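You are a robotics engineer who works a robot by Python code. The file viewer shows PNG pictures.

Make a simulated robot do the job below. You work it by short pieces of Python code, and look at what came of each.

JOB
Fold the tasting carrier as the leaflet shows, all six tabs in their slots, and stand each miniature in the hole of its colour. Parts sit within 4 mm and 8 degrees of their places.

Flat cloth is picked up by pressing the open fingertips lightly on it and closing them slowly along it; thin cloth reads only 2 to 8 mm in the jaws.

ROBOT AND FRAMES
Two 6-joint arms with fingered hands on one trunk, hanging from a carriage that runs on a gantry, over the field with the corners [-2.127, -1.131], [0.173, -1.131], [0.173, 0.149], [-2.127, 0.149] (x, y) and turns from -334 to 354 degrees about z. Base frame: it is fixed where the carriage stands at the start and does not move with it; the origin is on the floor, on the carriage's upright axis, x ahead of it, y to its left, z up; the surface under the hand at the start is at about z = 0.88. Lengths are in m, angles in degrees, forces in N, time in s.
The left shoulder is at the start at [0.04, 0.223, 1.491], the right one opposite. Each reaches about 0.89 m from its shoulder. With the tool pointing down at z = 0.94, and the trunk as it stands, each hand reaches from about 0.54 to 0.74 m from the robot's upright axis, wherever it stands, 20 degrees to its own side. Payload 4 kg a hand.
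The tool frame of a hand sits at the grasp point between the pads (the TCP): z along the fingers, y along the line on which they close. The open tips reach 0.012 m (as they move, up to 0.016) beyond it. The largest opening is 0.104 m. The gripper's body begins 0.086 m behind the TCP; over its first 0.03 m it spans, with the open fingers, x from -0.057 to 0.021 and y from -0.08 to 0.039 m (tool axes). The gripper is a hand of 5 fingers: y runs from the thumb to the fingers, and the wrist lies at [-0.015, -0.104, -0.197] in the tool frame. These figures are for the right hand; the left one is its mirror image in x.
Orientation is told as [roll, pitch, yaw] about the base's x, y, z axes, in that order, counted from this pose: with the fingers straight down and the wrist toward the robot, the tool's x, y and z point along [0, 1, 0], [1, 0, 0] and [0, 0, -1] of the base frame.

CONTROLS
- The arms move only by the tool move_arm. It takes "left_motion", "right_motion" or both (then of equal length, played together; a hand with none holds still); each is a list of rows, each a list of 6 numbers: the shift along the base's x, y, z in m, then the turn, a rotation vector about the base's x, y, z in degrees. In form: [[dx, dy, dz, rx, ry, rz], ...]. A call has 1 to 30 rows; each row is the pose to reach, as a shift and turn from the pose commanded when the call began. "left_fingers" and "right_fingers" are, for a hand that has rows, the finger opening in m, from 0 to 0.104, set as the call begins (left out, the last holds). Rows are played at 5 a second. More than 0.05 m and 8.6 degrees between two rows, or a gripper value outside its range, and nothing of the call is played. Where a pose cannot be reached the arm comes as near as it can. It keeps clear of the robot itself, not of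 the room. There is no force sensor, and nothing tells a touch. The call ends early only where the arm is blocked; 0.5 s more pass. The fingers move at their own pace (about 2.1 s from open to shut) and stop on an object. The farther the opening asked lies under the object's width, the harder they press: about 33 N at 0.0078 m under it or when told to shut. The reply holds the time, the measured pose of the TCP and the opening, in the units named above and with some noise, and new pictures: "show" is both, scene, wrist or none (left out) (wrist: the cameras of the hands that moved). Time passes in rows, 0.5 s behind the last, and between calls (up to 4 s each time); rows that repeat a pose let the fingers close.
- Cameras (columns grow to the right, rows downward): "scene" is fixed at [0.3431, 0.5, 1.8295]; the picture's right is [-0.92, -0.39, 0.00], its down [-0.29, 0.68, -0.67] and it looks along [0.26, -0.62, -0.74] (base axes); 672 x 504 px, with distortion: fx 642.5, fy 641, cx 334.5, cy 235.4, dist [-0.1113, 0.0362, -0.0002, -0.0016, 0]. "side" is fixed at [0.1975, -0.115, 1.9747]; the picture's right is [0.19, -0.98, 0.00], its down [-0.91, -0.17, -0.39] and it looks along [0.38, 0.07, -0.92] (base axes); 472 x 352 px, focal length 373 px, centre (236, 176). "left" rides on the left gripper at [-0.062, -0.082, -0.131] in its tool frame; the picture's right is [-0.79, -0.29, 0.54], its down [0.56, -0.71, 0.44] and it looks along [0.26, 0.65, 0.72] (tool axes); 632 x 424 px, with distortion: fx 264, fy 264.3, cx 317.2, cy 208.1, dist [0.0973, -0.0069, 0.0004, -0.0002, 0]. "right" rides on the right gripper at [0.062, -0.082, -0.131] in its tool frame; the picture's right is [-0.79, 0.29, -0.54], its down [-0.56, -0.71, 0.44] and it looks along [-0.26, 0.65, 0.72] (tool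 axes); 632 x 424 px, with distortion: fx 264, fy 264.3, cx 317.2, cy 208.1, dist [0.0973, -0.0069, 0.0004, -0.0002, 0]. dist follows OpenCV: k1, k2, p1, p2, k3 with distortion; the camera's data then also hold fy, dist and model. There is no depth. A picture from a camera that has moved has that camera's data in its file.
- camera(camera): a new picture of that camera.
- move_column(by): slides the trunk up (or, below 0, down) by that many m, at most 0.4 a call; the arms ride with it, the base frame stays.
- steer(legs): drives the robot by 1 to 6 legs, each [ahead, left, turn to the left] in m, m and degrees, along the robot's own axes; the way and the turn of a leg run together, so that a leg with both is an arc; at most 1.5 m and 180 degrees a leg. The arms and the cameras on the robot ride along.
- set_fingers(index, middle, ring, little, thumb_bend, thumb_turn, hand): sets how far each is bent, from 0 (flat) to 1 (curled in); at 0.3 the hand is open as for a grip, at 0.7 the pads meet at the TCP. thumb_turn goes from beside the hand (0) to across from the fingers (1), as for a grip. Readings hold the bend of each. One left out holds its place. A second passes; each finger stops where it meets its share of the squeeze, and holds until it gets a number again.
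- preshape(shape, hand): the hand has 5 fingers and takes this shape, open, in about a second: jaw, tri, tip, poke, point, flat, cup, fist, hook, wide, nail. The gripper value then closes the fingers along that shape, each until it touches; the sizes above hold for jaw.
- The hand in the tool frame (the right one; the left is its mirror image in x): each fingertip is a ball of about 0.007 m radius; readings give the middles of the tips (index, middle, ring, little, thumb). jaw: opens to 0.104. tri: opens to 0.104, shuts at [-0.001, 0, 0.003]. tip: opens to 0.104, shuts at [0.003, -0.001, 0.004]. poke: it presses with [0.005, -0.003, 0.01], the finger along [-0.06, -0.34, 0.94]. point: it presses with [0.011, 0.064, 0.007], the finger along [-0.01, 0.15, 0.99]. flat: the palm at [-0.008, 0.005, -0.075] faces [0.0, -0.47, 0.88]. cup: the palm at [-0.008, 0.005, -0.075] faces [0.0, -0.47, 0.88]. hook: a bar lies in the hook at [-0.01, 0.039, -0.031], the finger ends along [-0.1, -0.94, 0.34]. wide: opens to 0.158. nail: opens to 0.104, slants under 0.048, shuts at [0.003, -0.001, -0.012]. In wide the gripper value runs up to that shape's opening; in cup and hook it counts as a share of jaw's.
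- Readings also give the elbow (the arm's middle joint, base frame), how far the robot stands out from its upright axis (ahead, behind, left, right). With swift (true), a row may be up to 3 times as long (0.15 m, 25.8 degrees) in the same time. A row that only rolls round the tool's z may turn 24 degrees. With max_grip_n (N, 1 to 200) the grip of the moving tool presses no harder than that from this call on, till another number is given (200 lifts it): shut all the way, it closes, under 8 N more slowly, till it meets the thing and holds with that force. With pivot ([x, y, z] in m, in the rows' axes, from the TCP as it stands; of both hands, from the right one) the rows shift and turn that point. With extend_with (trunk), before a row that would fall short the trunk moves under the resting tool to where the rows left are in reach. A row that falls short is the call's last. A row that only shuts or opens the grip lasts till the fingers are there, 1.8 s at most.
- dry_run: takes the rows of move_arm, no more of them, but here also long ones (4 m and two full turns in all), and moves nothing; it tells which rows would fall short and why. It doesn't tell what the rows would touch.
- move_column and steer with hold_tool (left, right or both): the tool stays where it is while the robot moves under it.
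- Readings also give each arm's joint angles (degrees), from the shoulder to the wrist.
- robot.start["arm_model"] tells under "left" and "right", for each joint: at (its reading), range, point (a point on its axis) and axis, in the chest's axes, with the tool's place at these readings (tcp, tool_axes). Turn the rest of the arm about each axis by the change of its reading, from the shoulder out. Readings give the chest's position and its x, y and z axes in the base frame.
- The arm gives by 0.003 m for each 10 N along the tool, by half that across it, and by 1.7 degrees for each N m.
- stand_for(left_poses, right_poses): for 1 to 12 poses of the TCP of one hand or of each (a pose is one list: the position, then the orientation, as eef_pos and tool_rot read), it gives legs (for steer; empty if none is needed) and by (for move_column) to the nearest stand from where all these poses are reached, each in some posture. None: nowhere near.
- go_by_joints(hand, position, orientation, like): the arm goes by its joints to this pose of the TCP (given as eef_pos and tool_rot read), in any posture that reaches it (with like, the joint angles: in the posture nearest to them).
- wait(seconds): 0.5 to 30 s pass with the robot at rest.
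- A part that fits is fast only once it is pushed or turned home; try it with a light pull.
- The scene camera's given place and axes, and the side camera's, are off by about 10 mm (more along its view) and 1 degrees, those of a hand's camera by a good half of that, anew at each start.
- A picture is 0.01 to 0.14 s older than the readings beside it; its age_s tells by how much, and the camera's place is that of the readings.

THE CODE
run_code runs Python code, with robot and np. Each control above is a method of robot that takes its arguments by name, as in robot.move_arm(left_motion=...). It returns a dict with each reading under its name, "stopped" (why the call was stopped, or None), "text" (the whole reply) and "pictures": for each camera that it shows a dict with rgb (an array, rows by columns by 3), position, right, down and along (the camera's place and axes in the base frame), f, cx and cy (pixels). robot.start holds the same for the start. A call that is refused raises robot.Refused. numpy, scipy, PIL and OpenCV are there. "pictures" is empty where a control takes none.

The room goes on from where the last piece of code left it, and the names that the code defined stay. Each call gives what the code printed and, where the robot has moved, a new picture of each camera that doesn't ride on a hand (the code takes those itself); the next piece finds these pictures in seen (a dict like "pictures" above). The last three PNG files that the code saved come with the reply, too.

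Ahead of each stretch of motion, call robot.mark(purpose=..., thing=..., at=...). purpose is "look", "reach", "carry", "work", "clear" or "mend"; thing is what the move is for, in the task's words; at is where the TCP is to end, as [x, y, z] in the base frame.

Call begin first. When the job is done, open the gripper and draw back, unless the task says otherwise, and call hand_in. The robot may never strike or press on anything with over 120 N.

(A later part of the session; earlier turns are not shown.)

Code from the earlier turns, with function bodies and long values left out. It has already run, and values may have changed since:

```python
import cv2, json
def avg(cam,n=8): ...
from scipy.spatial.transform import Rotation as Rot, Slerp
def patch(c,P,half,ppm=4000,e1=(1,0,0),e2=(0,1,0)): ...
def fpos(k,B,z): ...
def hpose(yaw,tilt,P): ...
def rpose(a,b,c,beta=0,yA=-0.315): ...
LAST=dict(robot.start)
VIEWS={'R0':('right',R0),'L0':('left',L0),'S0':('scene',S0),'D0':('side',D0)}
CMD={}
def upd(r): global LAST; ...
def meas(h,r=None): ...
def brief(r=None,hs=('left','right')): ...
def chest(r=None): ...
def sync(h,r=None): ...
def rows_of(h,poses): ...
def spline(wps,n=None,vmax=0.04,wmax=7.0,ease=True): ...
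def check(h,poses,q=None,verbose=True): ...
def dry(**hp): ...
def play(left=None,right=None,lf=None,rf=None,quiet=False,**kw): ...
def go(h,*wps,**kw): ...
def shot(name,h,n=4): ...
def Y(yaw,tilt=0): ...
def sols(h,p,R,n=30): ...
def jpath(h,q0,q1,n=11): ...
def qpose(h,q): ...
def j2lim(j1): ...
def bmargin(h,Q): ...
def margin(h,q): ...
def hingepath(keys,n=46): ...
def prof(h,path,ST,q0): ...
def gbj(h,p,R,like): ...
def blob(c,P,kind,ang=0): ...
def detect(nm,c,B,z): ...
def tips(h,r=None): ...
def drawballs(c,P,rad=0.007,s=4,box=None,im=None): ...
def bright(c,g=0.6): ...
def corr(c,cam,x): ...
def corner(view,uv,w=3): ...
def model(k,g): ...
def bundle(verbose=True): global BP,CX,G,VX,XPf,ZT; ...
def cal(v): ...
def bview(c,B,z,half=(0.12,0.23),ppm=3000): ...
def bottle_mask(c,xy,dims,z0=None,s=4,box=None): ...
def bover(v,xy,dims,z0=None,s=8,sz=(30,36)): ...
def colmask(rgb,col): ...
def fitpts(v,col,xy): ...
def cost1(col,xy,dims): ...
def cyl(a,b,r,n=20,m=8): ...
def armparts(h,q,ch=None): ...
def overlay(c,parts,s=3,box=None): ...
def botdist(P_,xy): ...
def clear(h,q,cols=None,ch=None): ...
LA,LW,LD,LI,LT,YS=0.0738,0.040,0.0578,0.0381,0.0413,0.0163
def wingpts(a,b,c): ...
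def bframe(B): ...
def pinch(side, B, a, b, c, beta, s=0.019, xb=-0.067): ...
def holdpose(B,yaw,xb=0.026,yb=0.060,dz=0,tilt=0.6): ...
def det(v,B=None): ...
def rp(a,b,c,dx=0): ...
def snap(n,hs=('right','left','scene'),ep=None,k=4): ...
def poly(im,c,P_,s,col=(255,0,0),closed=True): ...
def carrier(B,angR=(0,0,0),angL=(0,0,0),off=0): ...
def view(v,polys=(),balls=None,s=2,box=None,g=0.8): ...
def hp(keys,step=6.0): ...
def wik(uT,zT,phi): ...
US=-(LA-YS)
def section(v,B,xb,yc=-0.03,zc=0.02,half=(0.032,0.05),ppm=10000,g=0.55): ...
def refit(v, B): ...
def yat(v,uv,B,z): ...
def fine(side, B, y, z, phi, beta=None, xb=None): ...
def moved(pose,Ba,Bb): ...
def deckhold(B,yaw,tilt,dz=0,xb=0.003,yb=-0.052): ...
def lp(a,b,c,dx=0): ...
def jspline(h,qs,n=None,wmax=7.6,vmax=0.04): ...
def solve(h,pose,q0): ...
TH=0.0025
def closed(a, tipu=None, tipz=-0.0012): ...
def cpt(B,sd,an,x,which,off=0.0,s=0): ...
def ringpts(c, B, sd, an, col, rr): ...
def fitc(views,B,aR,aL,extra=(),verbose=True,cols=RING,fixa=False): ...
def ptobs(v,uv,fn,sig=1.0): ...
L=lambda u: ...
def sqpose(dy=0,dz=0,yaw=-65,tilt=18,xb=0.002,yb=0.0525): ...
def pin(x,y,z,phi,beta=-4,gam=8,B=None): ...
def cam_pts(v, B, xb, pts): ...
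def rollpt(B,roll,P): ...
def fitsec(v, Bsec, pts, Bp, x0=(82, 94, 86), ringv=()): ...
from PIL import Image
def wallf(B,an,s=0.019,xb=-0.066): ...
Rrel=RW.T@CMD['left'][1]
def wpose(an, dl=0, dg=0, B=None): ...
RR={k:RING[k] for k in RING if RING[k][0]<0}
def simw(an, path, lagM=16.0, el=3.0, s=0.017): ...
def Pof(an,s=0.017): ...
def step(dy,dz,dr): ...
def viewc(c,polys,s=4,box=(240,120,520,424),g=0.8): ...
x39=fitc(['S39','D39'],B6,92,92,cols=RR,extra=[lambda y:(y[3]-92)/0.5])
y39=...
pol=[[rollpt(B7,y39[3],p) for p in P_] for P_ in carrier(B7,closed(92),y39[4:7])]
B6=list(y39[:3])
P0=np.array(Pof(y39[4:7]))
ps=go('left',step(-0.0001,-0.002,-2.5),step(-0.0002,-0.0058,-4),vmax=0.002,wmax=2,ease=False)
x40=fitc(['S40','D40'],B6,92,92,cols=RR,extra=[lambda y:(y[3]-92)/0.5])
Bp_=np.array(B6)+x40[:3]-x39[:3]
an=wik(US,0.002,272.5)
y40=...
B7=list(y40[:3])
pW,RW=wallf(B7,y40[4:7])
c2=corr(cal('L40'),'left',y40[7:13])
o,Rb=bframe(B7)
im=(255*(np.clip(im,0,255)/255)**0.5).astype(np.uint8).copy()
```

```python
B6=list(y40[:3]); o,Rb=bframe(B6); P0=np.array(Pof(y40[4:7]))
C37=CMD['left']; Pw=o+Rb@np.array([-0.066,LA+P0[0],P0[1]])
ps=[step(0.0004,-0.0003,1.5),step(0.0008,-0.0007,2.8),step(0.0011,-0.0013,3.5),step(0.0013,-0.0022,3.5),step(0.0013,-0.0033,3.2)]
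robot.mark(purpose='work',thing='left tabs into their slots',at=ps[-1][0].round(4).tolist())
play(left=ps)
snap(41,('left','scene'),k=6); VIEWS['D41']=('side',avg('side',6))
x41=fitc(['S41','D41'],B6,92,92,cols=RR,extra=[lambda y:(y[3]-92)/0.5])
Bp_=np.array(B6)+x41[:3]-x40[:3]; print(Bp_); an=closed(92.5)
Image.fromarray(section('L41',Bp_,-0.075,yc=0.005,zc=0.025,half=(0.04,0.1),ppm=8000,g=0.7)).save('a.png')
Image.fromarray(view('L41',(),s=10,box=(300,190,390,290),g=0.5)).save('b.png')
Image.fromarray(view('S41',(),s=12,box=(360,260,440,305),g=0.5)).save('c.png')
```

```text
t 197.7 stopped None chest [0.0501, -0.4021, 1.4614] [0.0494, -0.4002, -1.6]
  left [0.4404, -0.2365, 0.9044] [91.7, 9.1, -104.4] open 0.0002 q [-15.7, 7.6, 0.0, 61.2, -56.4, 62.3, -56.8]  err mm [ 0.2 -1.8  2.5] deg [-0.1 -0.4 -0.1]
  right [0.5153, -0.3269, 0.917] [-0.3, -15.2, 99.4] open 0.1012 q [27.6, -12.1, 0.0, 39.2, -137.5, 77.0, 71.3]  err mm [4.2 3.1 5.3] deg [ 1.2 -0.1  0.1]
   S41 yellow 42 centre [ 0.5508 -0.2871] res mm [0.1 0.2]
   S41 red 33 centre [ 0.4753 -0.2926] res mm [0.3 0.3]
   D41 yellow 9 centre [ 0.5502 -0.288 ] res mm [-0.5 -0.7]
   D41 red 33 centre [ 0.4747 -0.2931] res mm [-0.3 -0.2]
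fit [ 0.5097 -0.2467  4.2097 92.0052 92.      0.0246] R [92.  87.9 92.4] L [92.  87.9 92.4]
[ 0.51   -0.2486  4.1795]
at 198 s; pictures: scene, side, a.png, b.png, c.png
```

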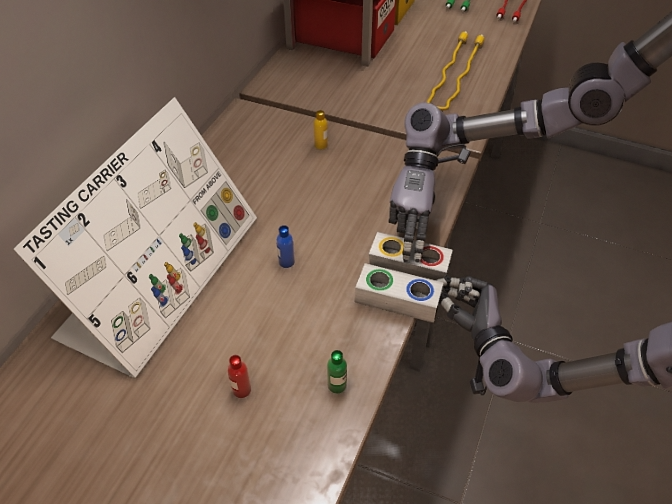

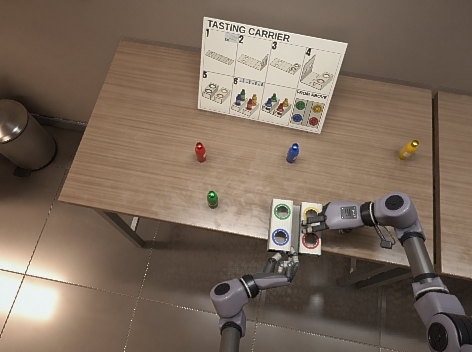

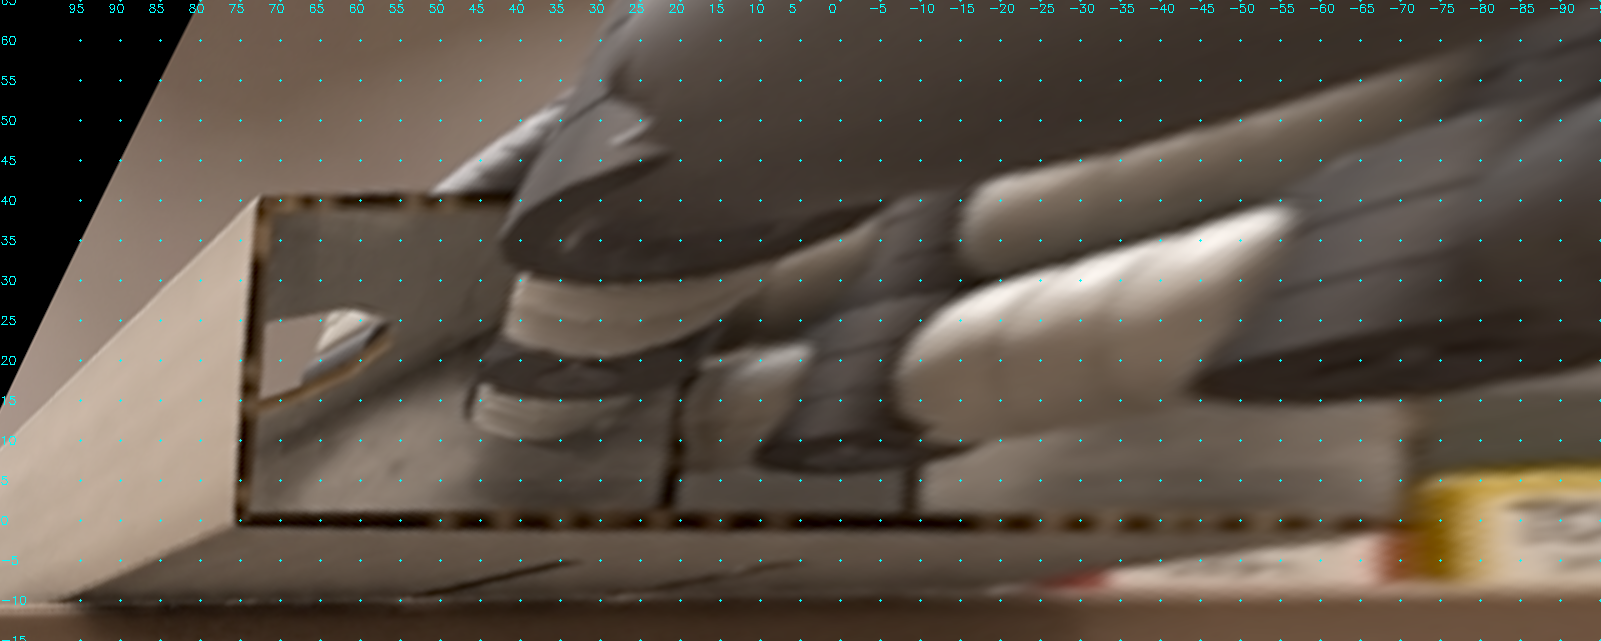

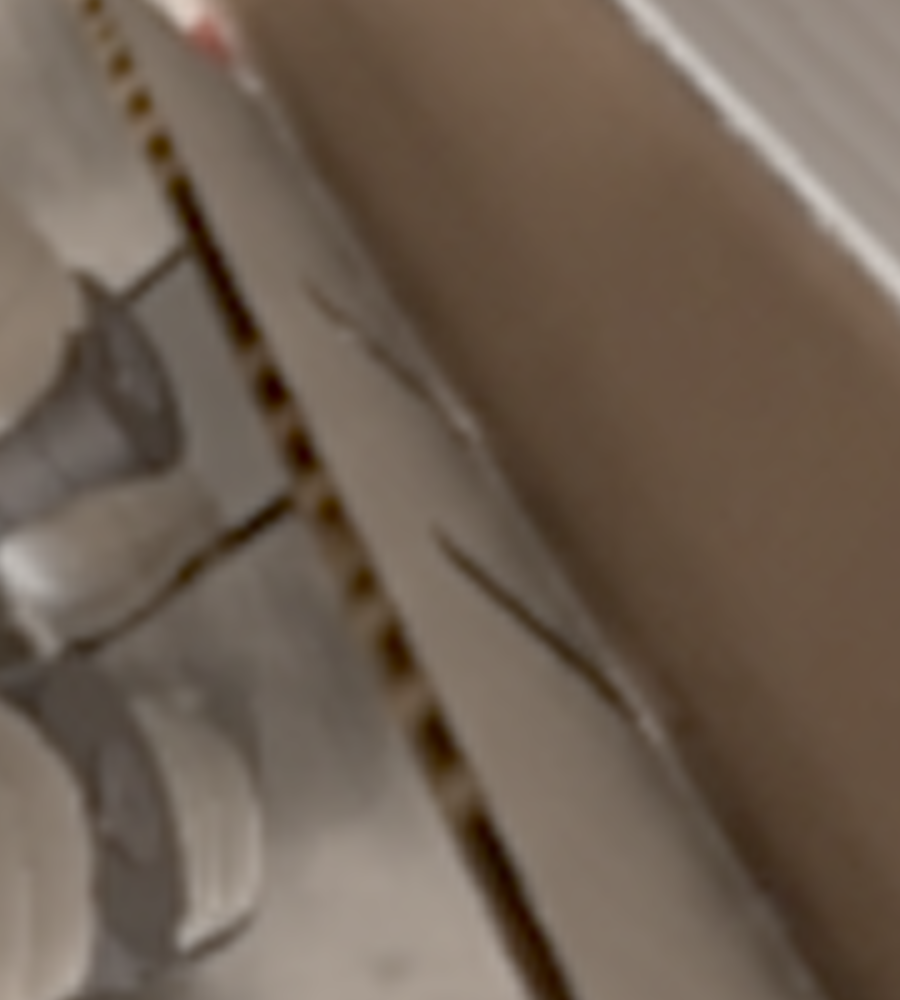

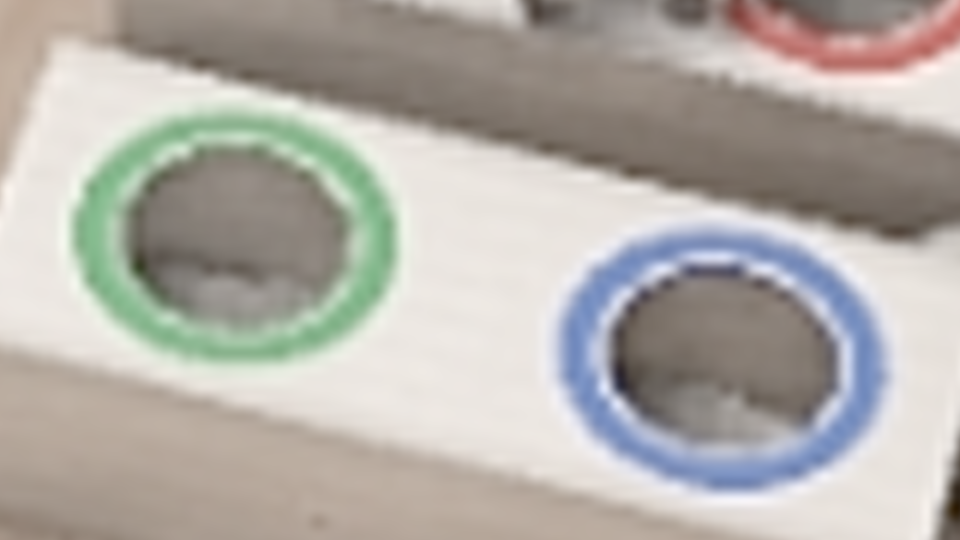

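```python
y41=fitsec('L41',Bp_,{'AL':(74.8,0.2),'BL':(72.1,39.9),'AR':(-71.0,-0.6),'IR':(-8.8,1.2),'IL':(21.7,1.2)},Bp_,x0=(93,87,94))
B7=list(y41[:3]); pW,RW=wallf(B7,y41[4:7]); print('tips rel',[(RW.T@(t-pW)*1000).round(1) for t in tips('left')])
print('TCP rel',RW.T@(meas('left')[0]-pW)*1000, RW.T@(CMD['left'][0]-pW)*1000,Rot.from_matrix(RW.T@CMD['left'][1]@Rrel.T).as_rotvec(degrees=True))
xx=fitc(['S41','D41'],B7,92,93,extra=[lambda y:(y[3]-92)/0.5])
c2=corr(cal('L41'),'left',y41[7:13]); o,Rb=bframe(B7)
im,X,ins=patch(c2,o+Rb@np.array([-0.055,0.0,-TH/2]),(0.025,0.04),12000,e1=Rb[:,0],e2=-Rb[:,1]); im=(255*(np.clip(im,0,255)/255)**0.5).astype(np.uint8).copy()
Image.fromarray(im).save('a.png')
Image.fromarray(viewc(c2,carrier(B7,closed(92),y41[4:7]),6,(270,150,420,400))).save('b.png')
```

```text
{'AL': [-0.2, 0.2], 'BL': [0.1, -0.0], 'AR': [-0.6, 0.4], 'IR': [0.6, -0.7], 'IL': [-0.0, 0.0]}
B [ 0.5101 -0.2485  4.198 ] roll 0.2 abc [93.7 85.9 94. ] phi 273.7 tip-slot mm -0.3 tip z -0.9 cam [-0.0003 -0.0004  0.    ]
tips rel [array([-1.4,  4.7, -4.1]), array([ -1.2, -11.3,  -3.7]), array([-64.2, -25.7,  25. ]), array([-70.8, -41. ,  28.2]), array([ 1.4, -3.6,  7.4])]
TCP rel [-2.67   -1.5858  2.5419] [-2.7008  0.998   4.17  ] [-12.754   -1.6377   0.0458]
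   S41 yellow 42 centre [ 0.5508 -0.2871] res mm [0.1 0.2]
   S41 red 33 centre [ 0.4753 -0.2926] res mm [0.3 0.3]
   S41 green 48 centre [ 0.5447 -0.2025] res mm [ 0.2 -0.1]
   S41 blue 48 centre [ 0.4691 -0.208 ] res mm [ 0.3 -0. ]
   D41 yellow 9 centre [ 0.5503 -0.2878] res mm [-0.5 -0.5]
   D41 red 33 centre [ 0.4747 -0.2931] res mm [-0.3 -0.2]
   D41 green 48 centre [ 0.5443 -0.2025] res mm [-0.3 -0. ]
   D41 blue 48 centre [ 0.4685 -0.2079] res mm [-0.3  0. ]
fit [ 0.5097 -0.2467  4.1809 92.0201 94.6929  0.0246] R [92.  87.9 92.5] L [94.7 85.2 95. ]
at 198 s; pictures: a.png, b.png
```

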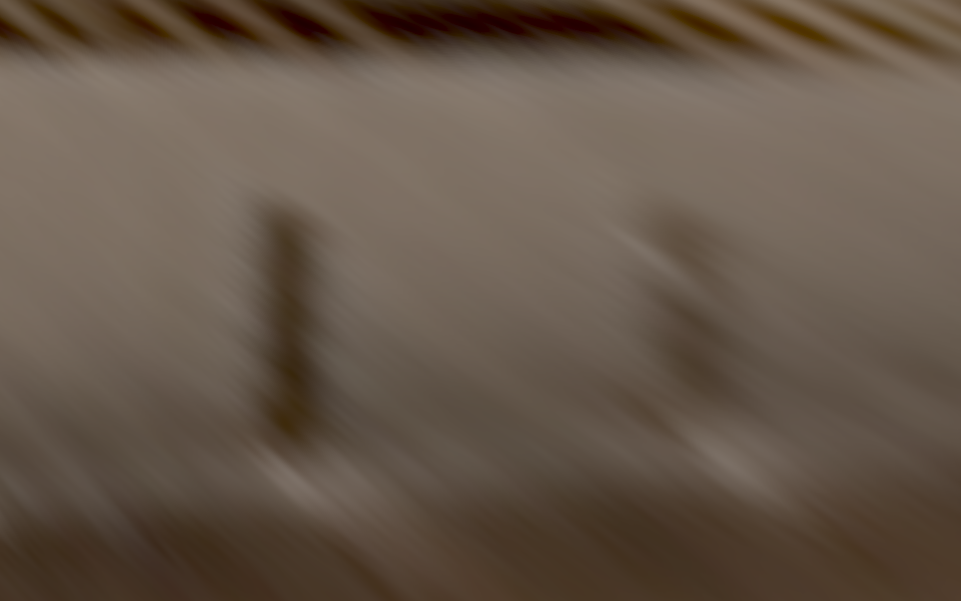

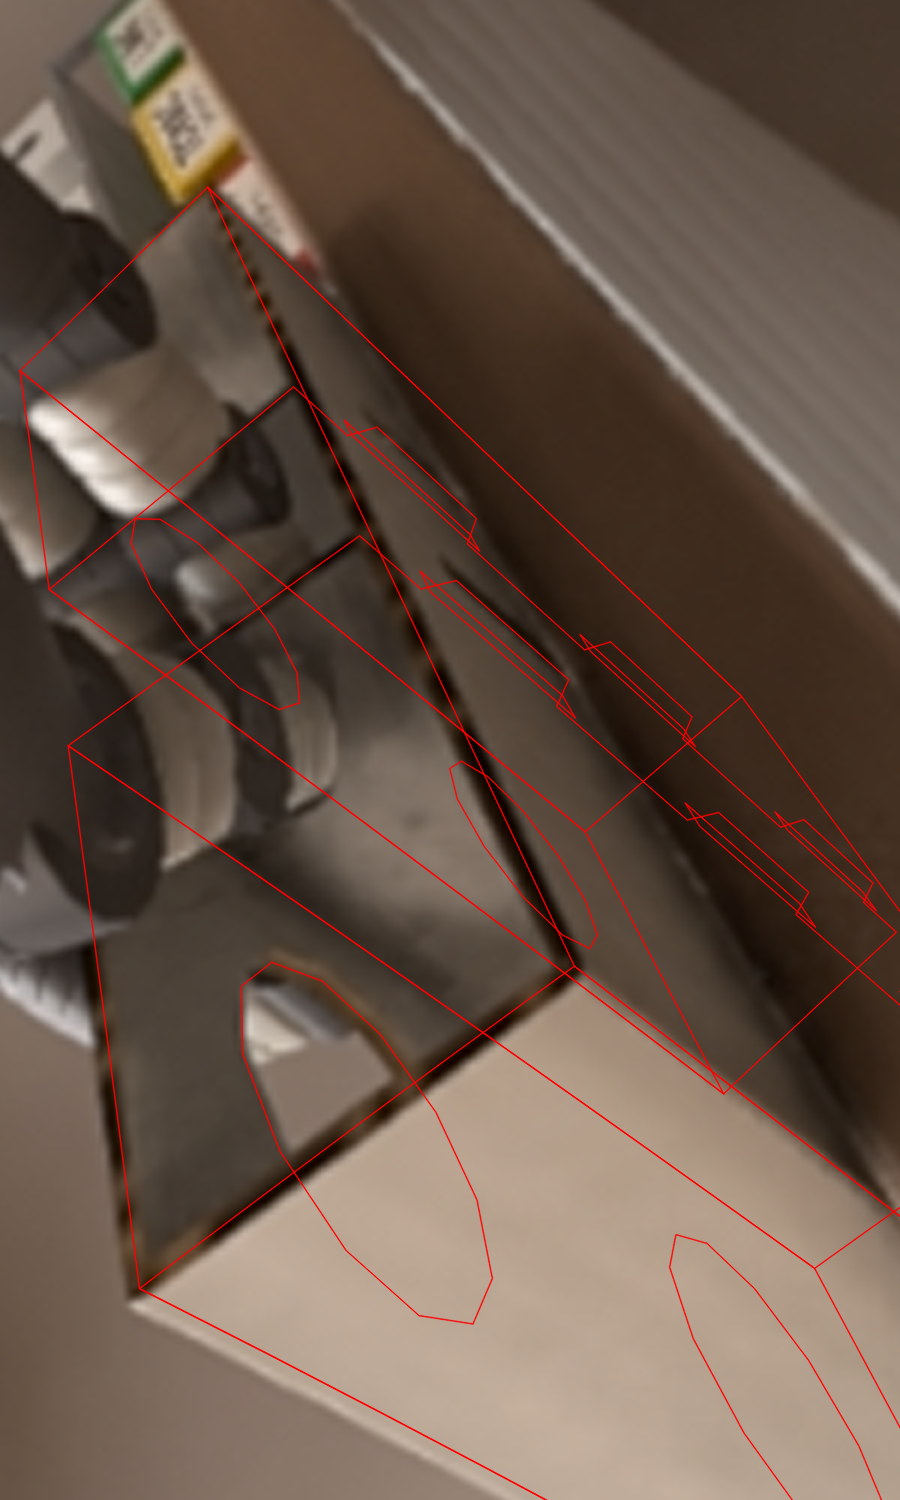

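```python
B6=list(y41[:3]); o,Rb=bframe(B6); P0=np.array(Pof(y41[4:7]))
C37=CMD['left']; Pw=o+Rb@np.array([-0.066,LA+P0[0],P0[1]])
ps=[step(0.0002,-0.0008,-1.5),step(0.0007,-0.0014,-3.5),step(0.0013,-0.0016,-5.5),step(0.0019,-0.0016,-7),step(0.0022,-0.0016,-8)]
robot.mark(purpose='work',thing='left tabs into their slots',at=ps[-1][0].round(4).tolist())
play(left=ps)
snap(42,('left','scene'),k=6); VIEWS['D42']=('side',avg('side',6))
x42=fitc(['S42','D42'],B6,92,93,extra=[lambda y:(y[3]-92)/0.5])
Bp_=np.array(B6)+x42[:3]-xx[:3]; print(Bp_); an=closed(92.5)
Image.fromarray(section('L42',Bp_,-0.075,yc=0.005,zc=0.025,half=(0.04,0.1),ppm=8000,g=0.7)).save('a.png')
Image.fromarray(view('L42',(),s=10,box=(300,190,390,290),g=0.5)).save('b.png')
Image.fromarray(view('S42',(),s=12,box=(360,260,440,305),g=0.5)).save('c.png')
```

```text
t 199.0 stopped None chest [0.0501, -0.4022, 1.4613] [0.0494, -0.4002, -1.6]
  left [0.4411, -0.2346, 0.9024] [94.2, 1.6, -104.2] open 0.0002 q [-12.3, 7.0, 0.0, 53.1, -51.2, 70.2, -58.3]  err mm [ 1.  -1.7  2.7] deg [-0.  -0.4 -0.1]
  right [0.5151, -0.3267, 0.9167] [-0.3, -15.1, 99.4] open 0.101 q [27.6, -12.2, 0.0, 39.2, -137.6, 77.0, 71.3]  err mm [4.  3.3 5. ] deg [ 1.1 -0.1  0.1]
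   S42 yellow 35 centre [ 0.55   -0.2884] res mm [0.3 0.2]
   S42 red 33 centre [ 0.4741 -0.2914] res mm [0.2 0.3]
   S42 green 48 centre [ 0.5465 -0.204 ] res mm [0.2 0.3]
   S42 blue 48 centre [ 0.4706 -0.2071] res mm [0.2 0.2]
   D42 yellow 11 centre [ 0.5495 -0.2887] res mm [-0.2 -0.1]
   D42 red 35 centre [ 0.4737 -0.292 ] res mm [-0.2 -0.3]
   D42 green 48 centre [ 0.546  -0.2044] res mm [-0.2 -0.2]
   D42 blue 48 centre [ 0.4703 -0.2077] res mm [-0.1 -0.3]
fit [ 0.51   -0.2467  2.3343 92.0123 95.6828  0.0246] R [92.  87.9 92.5] L [95.7 84.2 96. ]
[ 0.5104 -0.2485  2.3514]
at 199 s; pictures: scene, side, a.png, b.png, c.png
```

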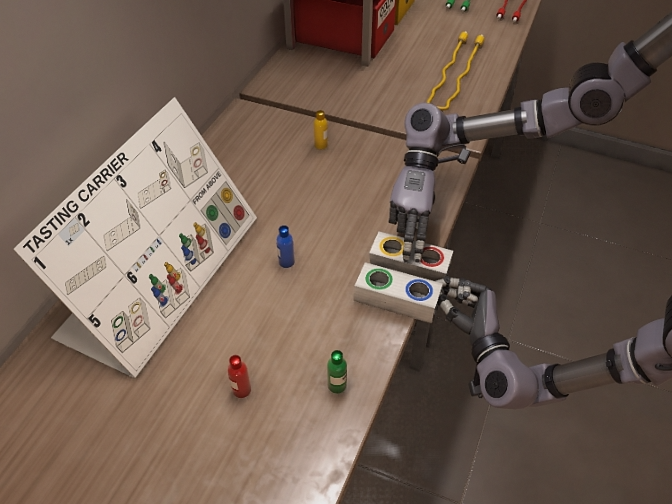

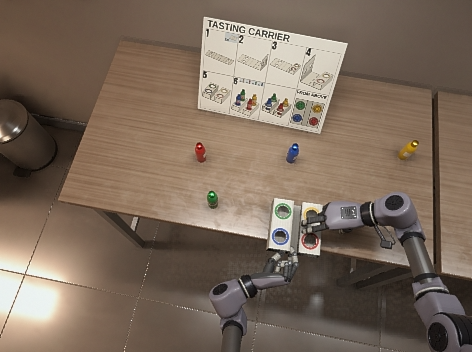

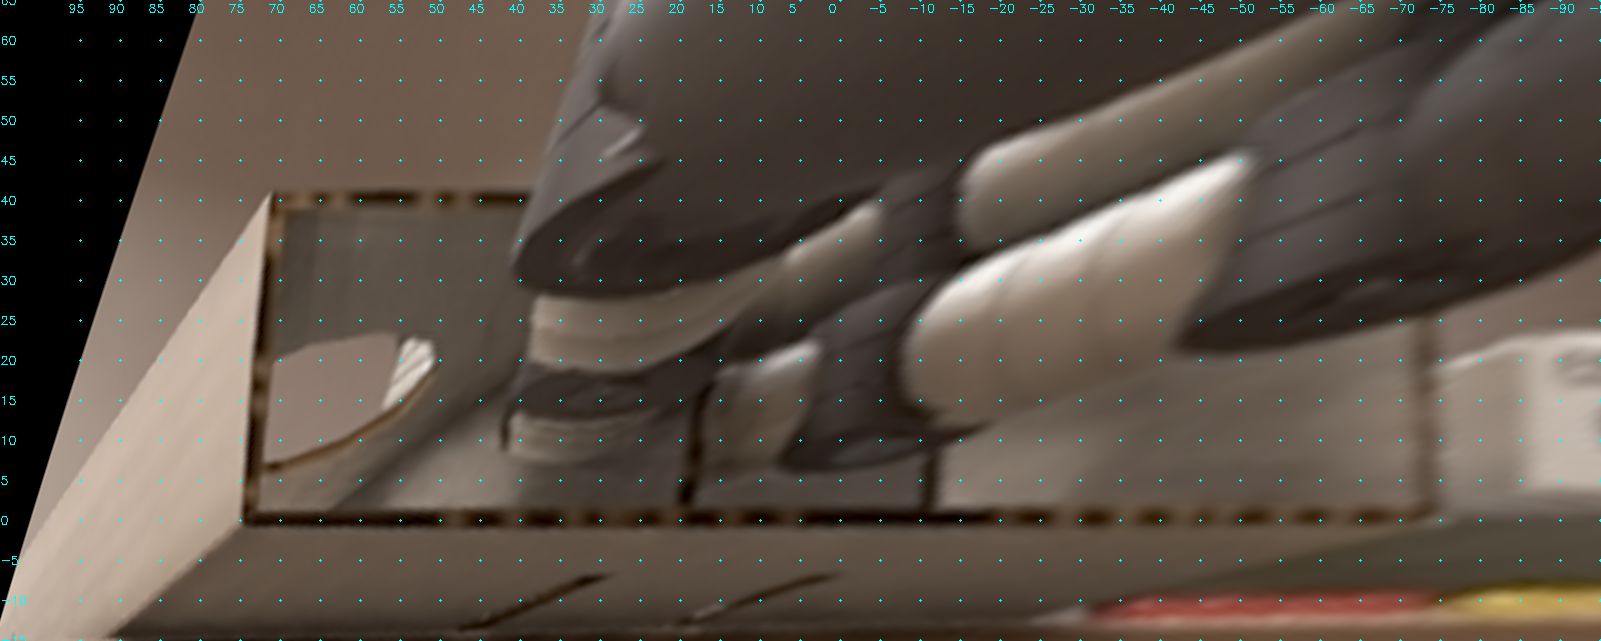

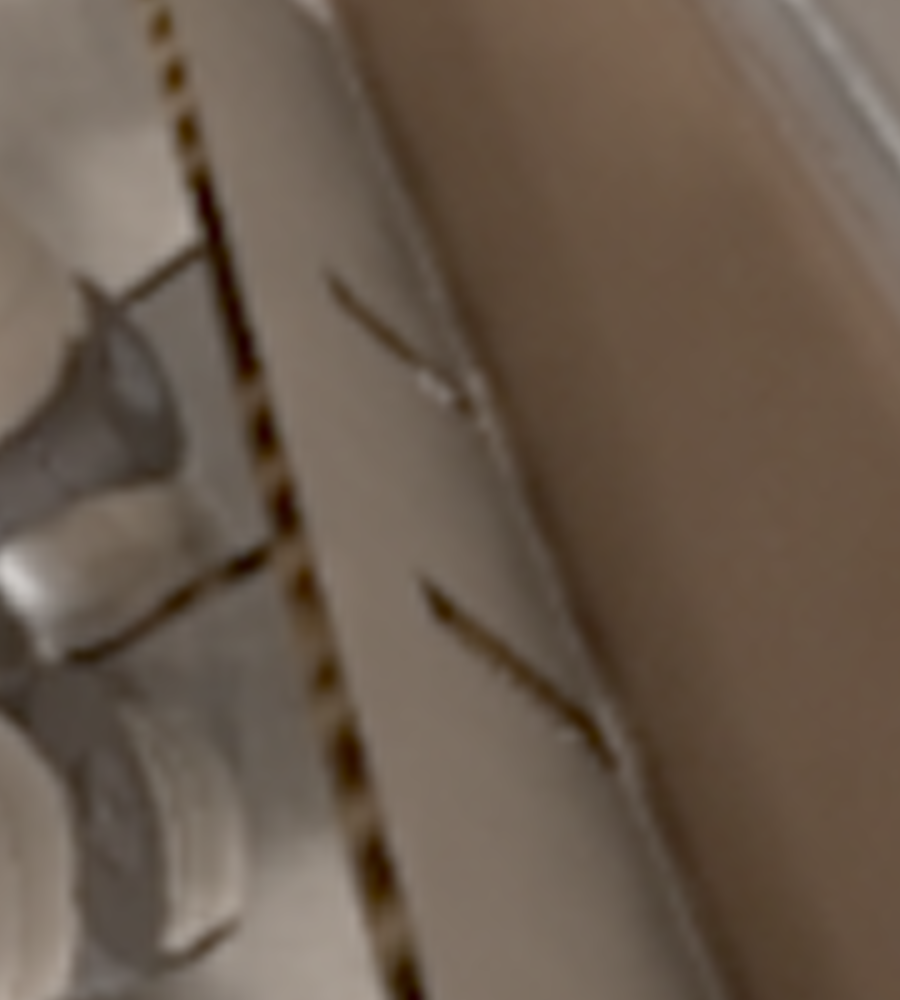

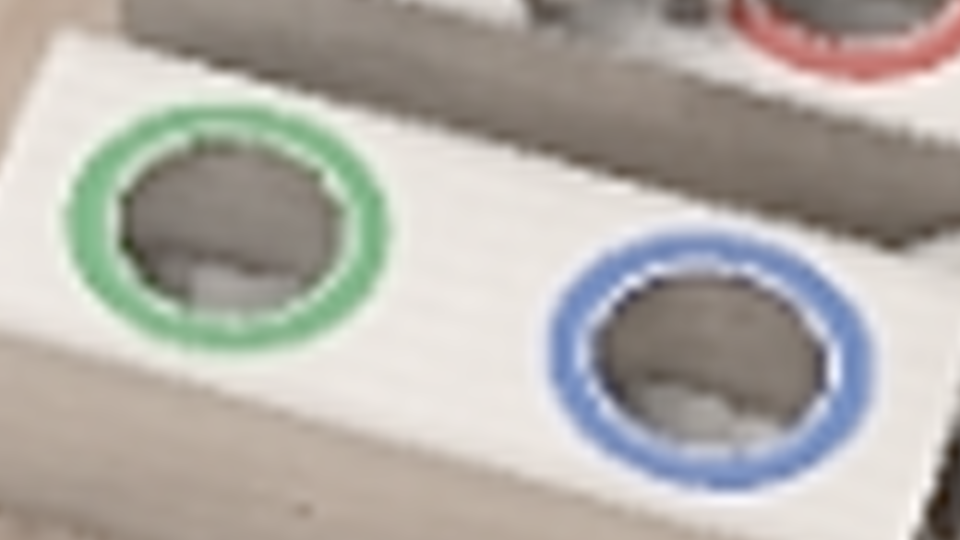

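```python
y42=fitsec('L42',Bp_,{'AL':(73.9,0.2),'BL':(70.5,40.3),'AR':(-73.9,0.7),'IR':(-11.2,1.6),'IL':(19.3,1.5)},Bp_,x0=(93,87,94))
robot.mark(purpose='clear',thing='left inner wall',at=CMD['left'][0].round(4).tolist())
r=upd(robot.set_fingers(thumb_bend=0.63,hand='left')); brief(r); print(r['left_bend'],r['left_fingertips'])
snap(43,('left','scene'),k=6); VIEWS['D43']=('side',avg('side',6))
x43=fitc(['S43','D43'],y42[:3],92,94,extra=[lambda y:(y[3]-92)/0.5])
Bp_=y42[:3]+x43[:3]-x42[:3]; print(Bp_); o,Rb=bframe(Bp_)
print('tips',[(Rb.T@(t-o)*1000).round(1) for t in tips('left')])
Image.fromarray(section('L43',Bp_,-0.075,yc=0.005,zc=0.025,half=(0.04,0.1),ppm=8000,g=0.7)).save('a.png')
Image.fromarray(view('D43',(),s=10,box=(255,190,335,290))).save('b.png')
Image.fromarray(view('S43',(),s=7,box=(345,225,510,345))).save('c.png')
```

```text
{'AL': [-0.4, 0.2], 'BL': [0.2, 0.0], 'AR': [-0.5, 0.5], 'IR': [0.9, -1.0], 'IL': [-0.0, -0.0]}
B [ 0.5104 -0.2484  2.3431] roll -0.2 abc [95.1 84.2 95.2] phi 274.5 tip-slot mm -0.6 tip z -0.6 cam [ 0.0005 -0.0004 -0.0001]
t 200.2 stopped None chest [0.05, -0.4023, 1.4613] [0.0494, -0.4002, -1.6]
  left [0.4408, -0.233, 0.9011] [94.1, 1.5, -104.3] open 0.0085 q [-12.2, 7.0, 0.0, 52.9, -51.1, 70.3, -58.3]  err mm [ 0.7 -0.1  1.4] deg [-0.1 -0.3 -0.2]
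  right [0.5152, -0.327, 0.9167] [-0.4, -15.1, 99.4] open 0.1013 q [27.6, -12.2, 0.0, 39.2, -137.6, 77.0, 71.4]  err mm [4.1 3.  5. ] deg [ 1.1 -0.2  0.1]
[0.71, 0.69, 1.0, 1.0, 0.63, 1.0] [[-0.0061, 0.0063, 0.0027], [0.0104, 0.0066, 0.0053], [0.0271, -0.0042, -0.0642], [0.0425, -0.0066, -0.0707], [0.003, -0.015, 0.0019]]
   S43 yellow 34 centre [ 0.5494 -0.2891] res mm [0.2 0.2]
   S43 red 33 centre [ 0.4737 -0.2905] res mm [0.3 0.3]
   S43 green 48 centre [ 0.5476 -0.2046] res mm [0.1 0.3]
   S43 blue 48 centre [ 0.4719 -0.2061] res mm [0.2 0.3]
   D43 yellow 15 centre [ 0.549  -0.2897] res mm [-0.2 -0.5]
   D43 red 31 centre [ 0.4732 -0.2909] res mm [-0.1 -0.1]
   D43 green 48 centre [ 0.5472 -0.2051] res mm [-0.3 -0.2]
   D43 blue 48 centre [ 0.4714 -0.2067] res mm [-0.2 -0.3]
fit [ 0.5104 -0.2465  1.1575 92.003  95.7379  0.0246] R [92.  87.9 92.4] L [95.7 84.2 96.1]
[ 0.5108 -0.2483  1.1663]
tips [array([-68.3,   9.9,  13.7]), array([-67.2,   8.8,  30.3]), array([-132.3,   37.8,   42.3]), array([-139.1,   41.7,   57.3]), array([-64.1,  30.6,  23.3])]
at 200 s; pictures: scene, side, a.png, b.png, c.png
```

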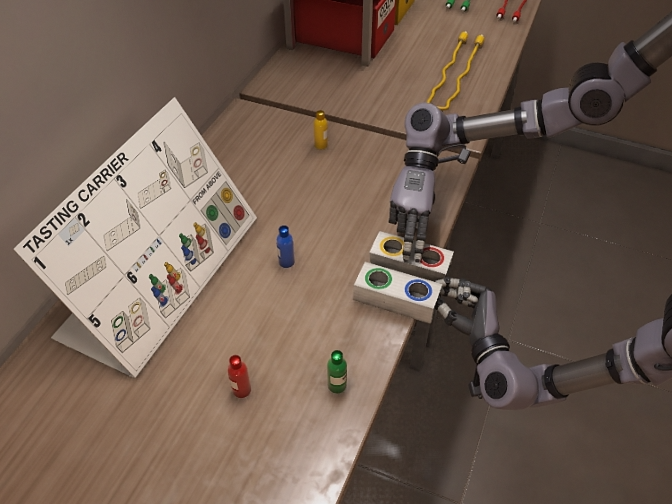

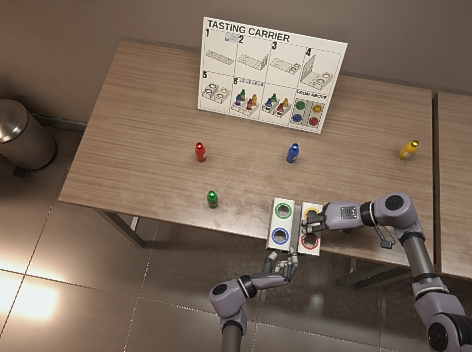

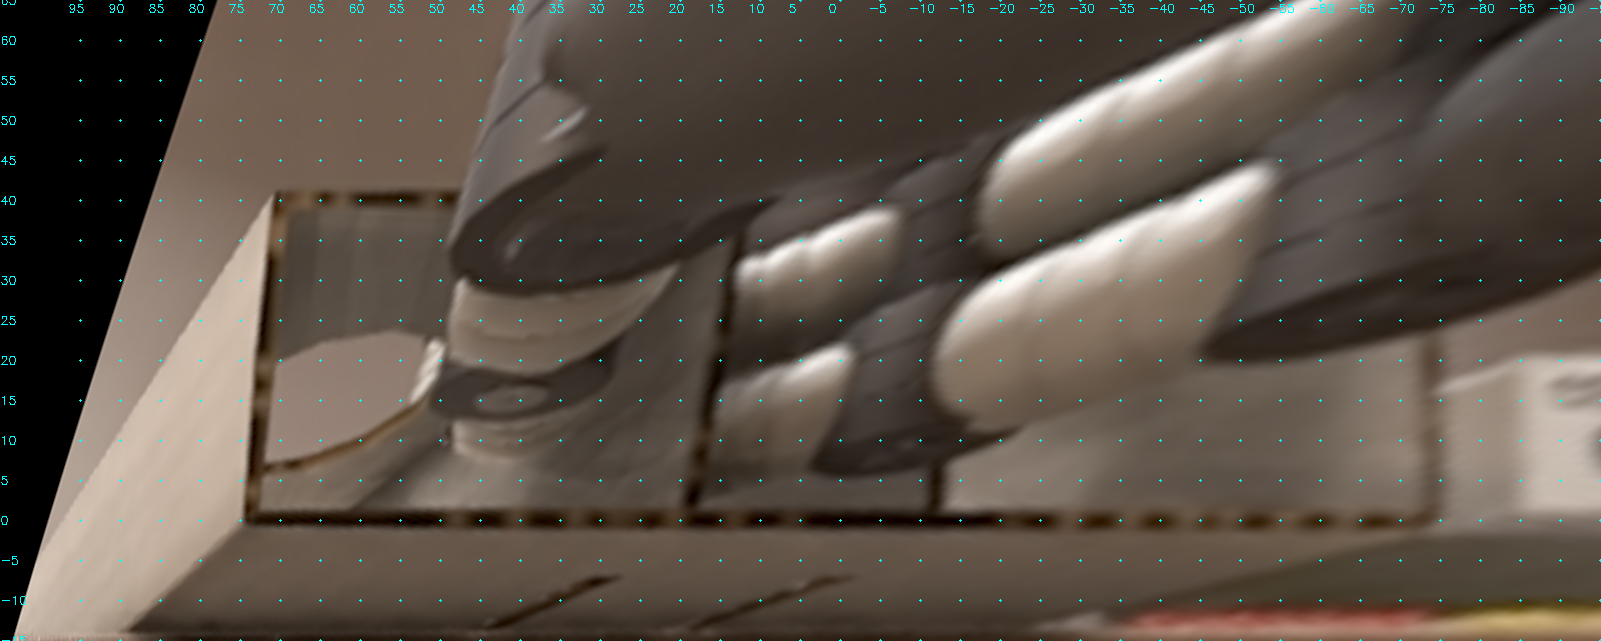

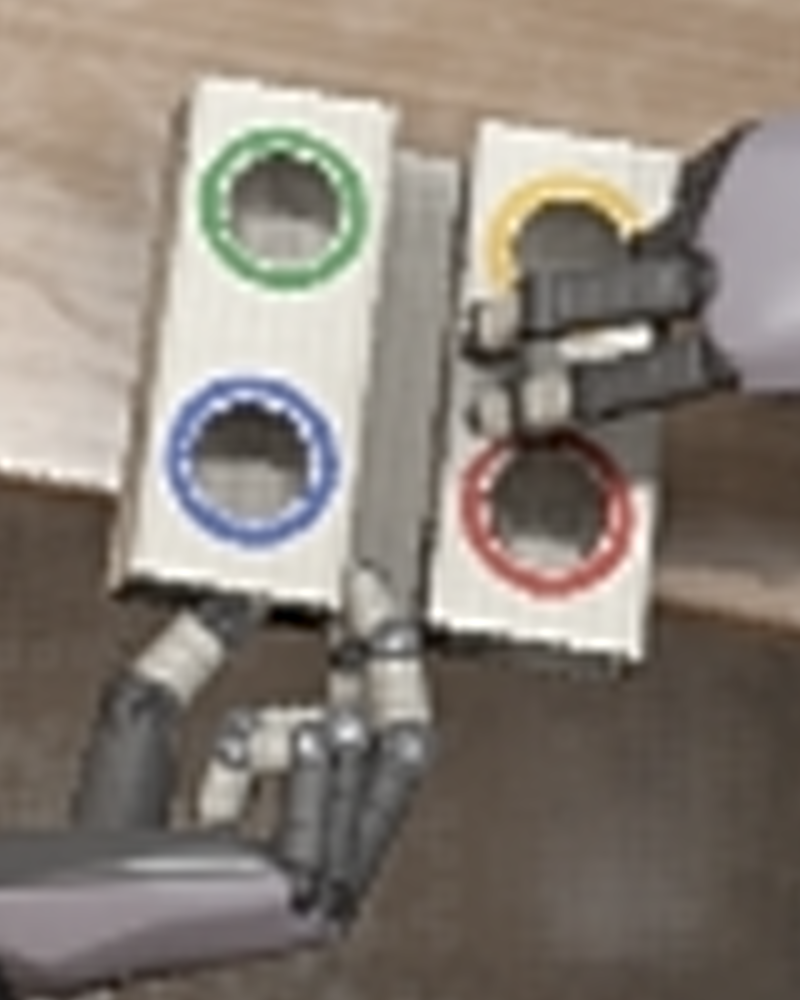

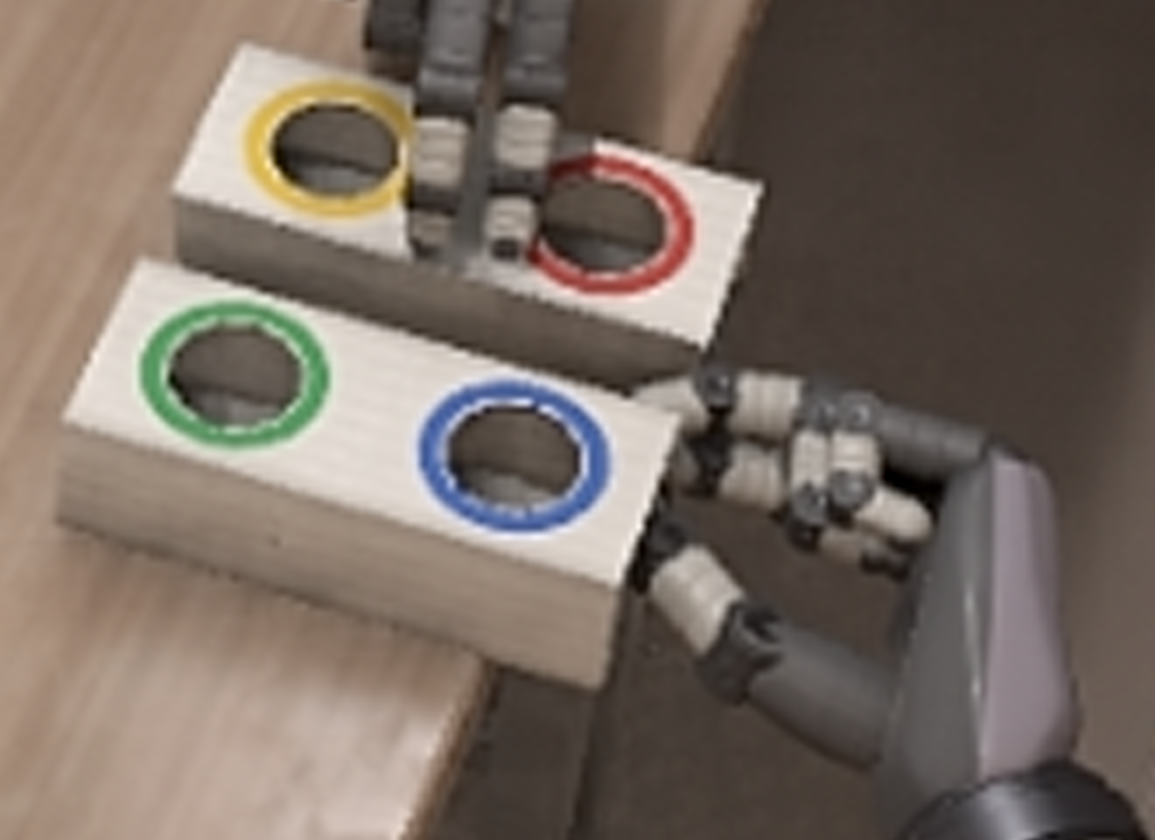

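```python
B6=list(Bp_); o,Rb=bframe(B6)
p=CMD['left'][0]+Rb@np.array([0.004,-0.0005,0.0025])
robot.mark(purpose='mend',thing='lean of the left tube',at=p.round(4).tolist())
play(left=go('left',(p,CMD['left'][1]),n=2),quiet=True)
r=upd(robot.set_fingers(index=0.575,hand='left')); brief(r); print(r['left_bend'],r['left_fingertips'])
def state(n,B,xprev):
    snap(n,('left','scene'),k=6); VIEWS['D%d'%n]=('side',avg('side',6))
    x=fitc(['S%d'%n,'D%d'%n],B,92,94,extra=[lambda y:(y[3]-92)/0.5],verbose=False); print('rings',x,'spacing',2*44.9-40*(np.sin(np.radians(x[3]-90))+np.sin(np.radians(x[4]-90))))
    Bn=np.array(B)+x[:3]-xprev[:3]; o,Rb=bframe(Bn); print('B',Bn,'tips',[(Rb.T@(t-o)*1000).round(1) for t in tips('left')])
    Image.fromarray(section('L%d'%n,Bn,-0.075,yc=0.005,zc=0.025,half=(0.04,0.1),ppm=8000,g=0.7)).save('a.png')
    Image.fromarray(view('D%d'%n,(),s=10,box=(255,190,335,290))).save('b.png')
    Image.fromarray(view('S%d'%n,(),s=7,box=(345,225,510,345))).save('c.png')
    return x,Bn
x44,B44=state(44,B6,x43)
```

```text
t 202.3 stopped None chest [0.05, -0.402, 1.4613] [0.0494, -0.4002, -1.6]
  left [0.4432, -0.2335, 0.9024] [94.0, 1.7, -104.1] open 0.0258 q [-11.9, 7.2, 0.0, 52.9, -51.2, 70.2, -58.0]  err mm [-0.9 -0.1  0.2] deg [ 0.1 -0.2  0. ]
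  right [0.516, -0.3265, 0.9172] [-0.5, -15.2, 99.4] open 0.1017 q [27.6, -12.1, 0.0, 39.3, -137.4, 77.1, 71.4]  err mm [4.9 3.5 5.5] deg [ 1.3 -0.3  0.1]
[0.56, 0.66, 1.0, 1.0, 0.63, 1.0] [[-0.0082, 0.026, 0.0043], [0.0096, 0.0099, 0.0062], [0.0271, -0.0042, -0.0642], [0.0425, -0.0066, -0.0707], [0.003, -0.015, 0.0019]]
rings [ 0.5105 -0.247   2.0564 92.0066 95.6598  0.0246] spacing 84.45451980970631
B [ 0.5109 -0.2487  2.0652] tips [array([-69.7,  -8.4,  12.4]), array([-64.7,   6.3,  30.8]), array([-129.5,   39.4,   43.7]), array([-136.2,   43.4,   58.7]), array([-61.4,  31.5,  24.6])]
at 202 s; pictures: scene, side, a.png, b.png, c.png
```

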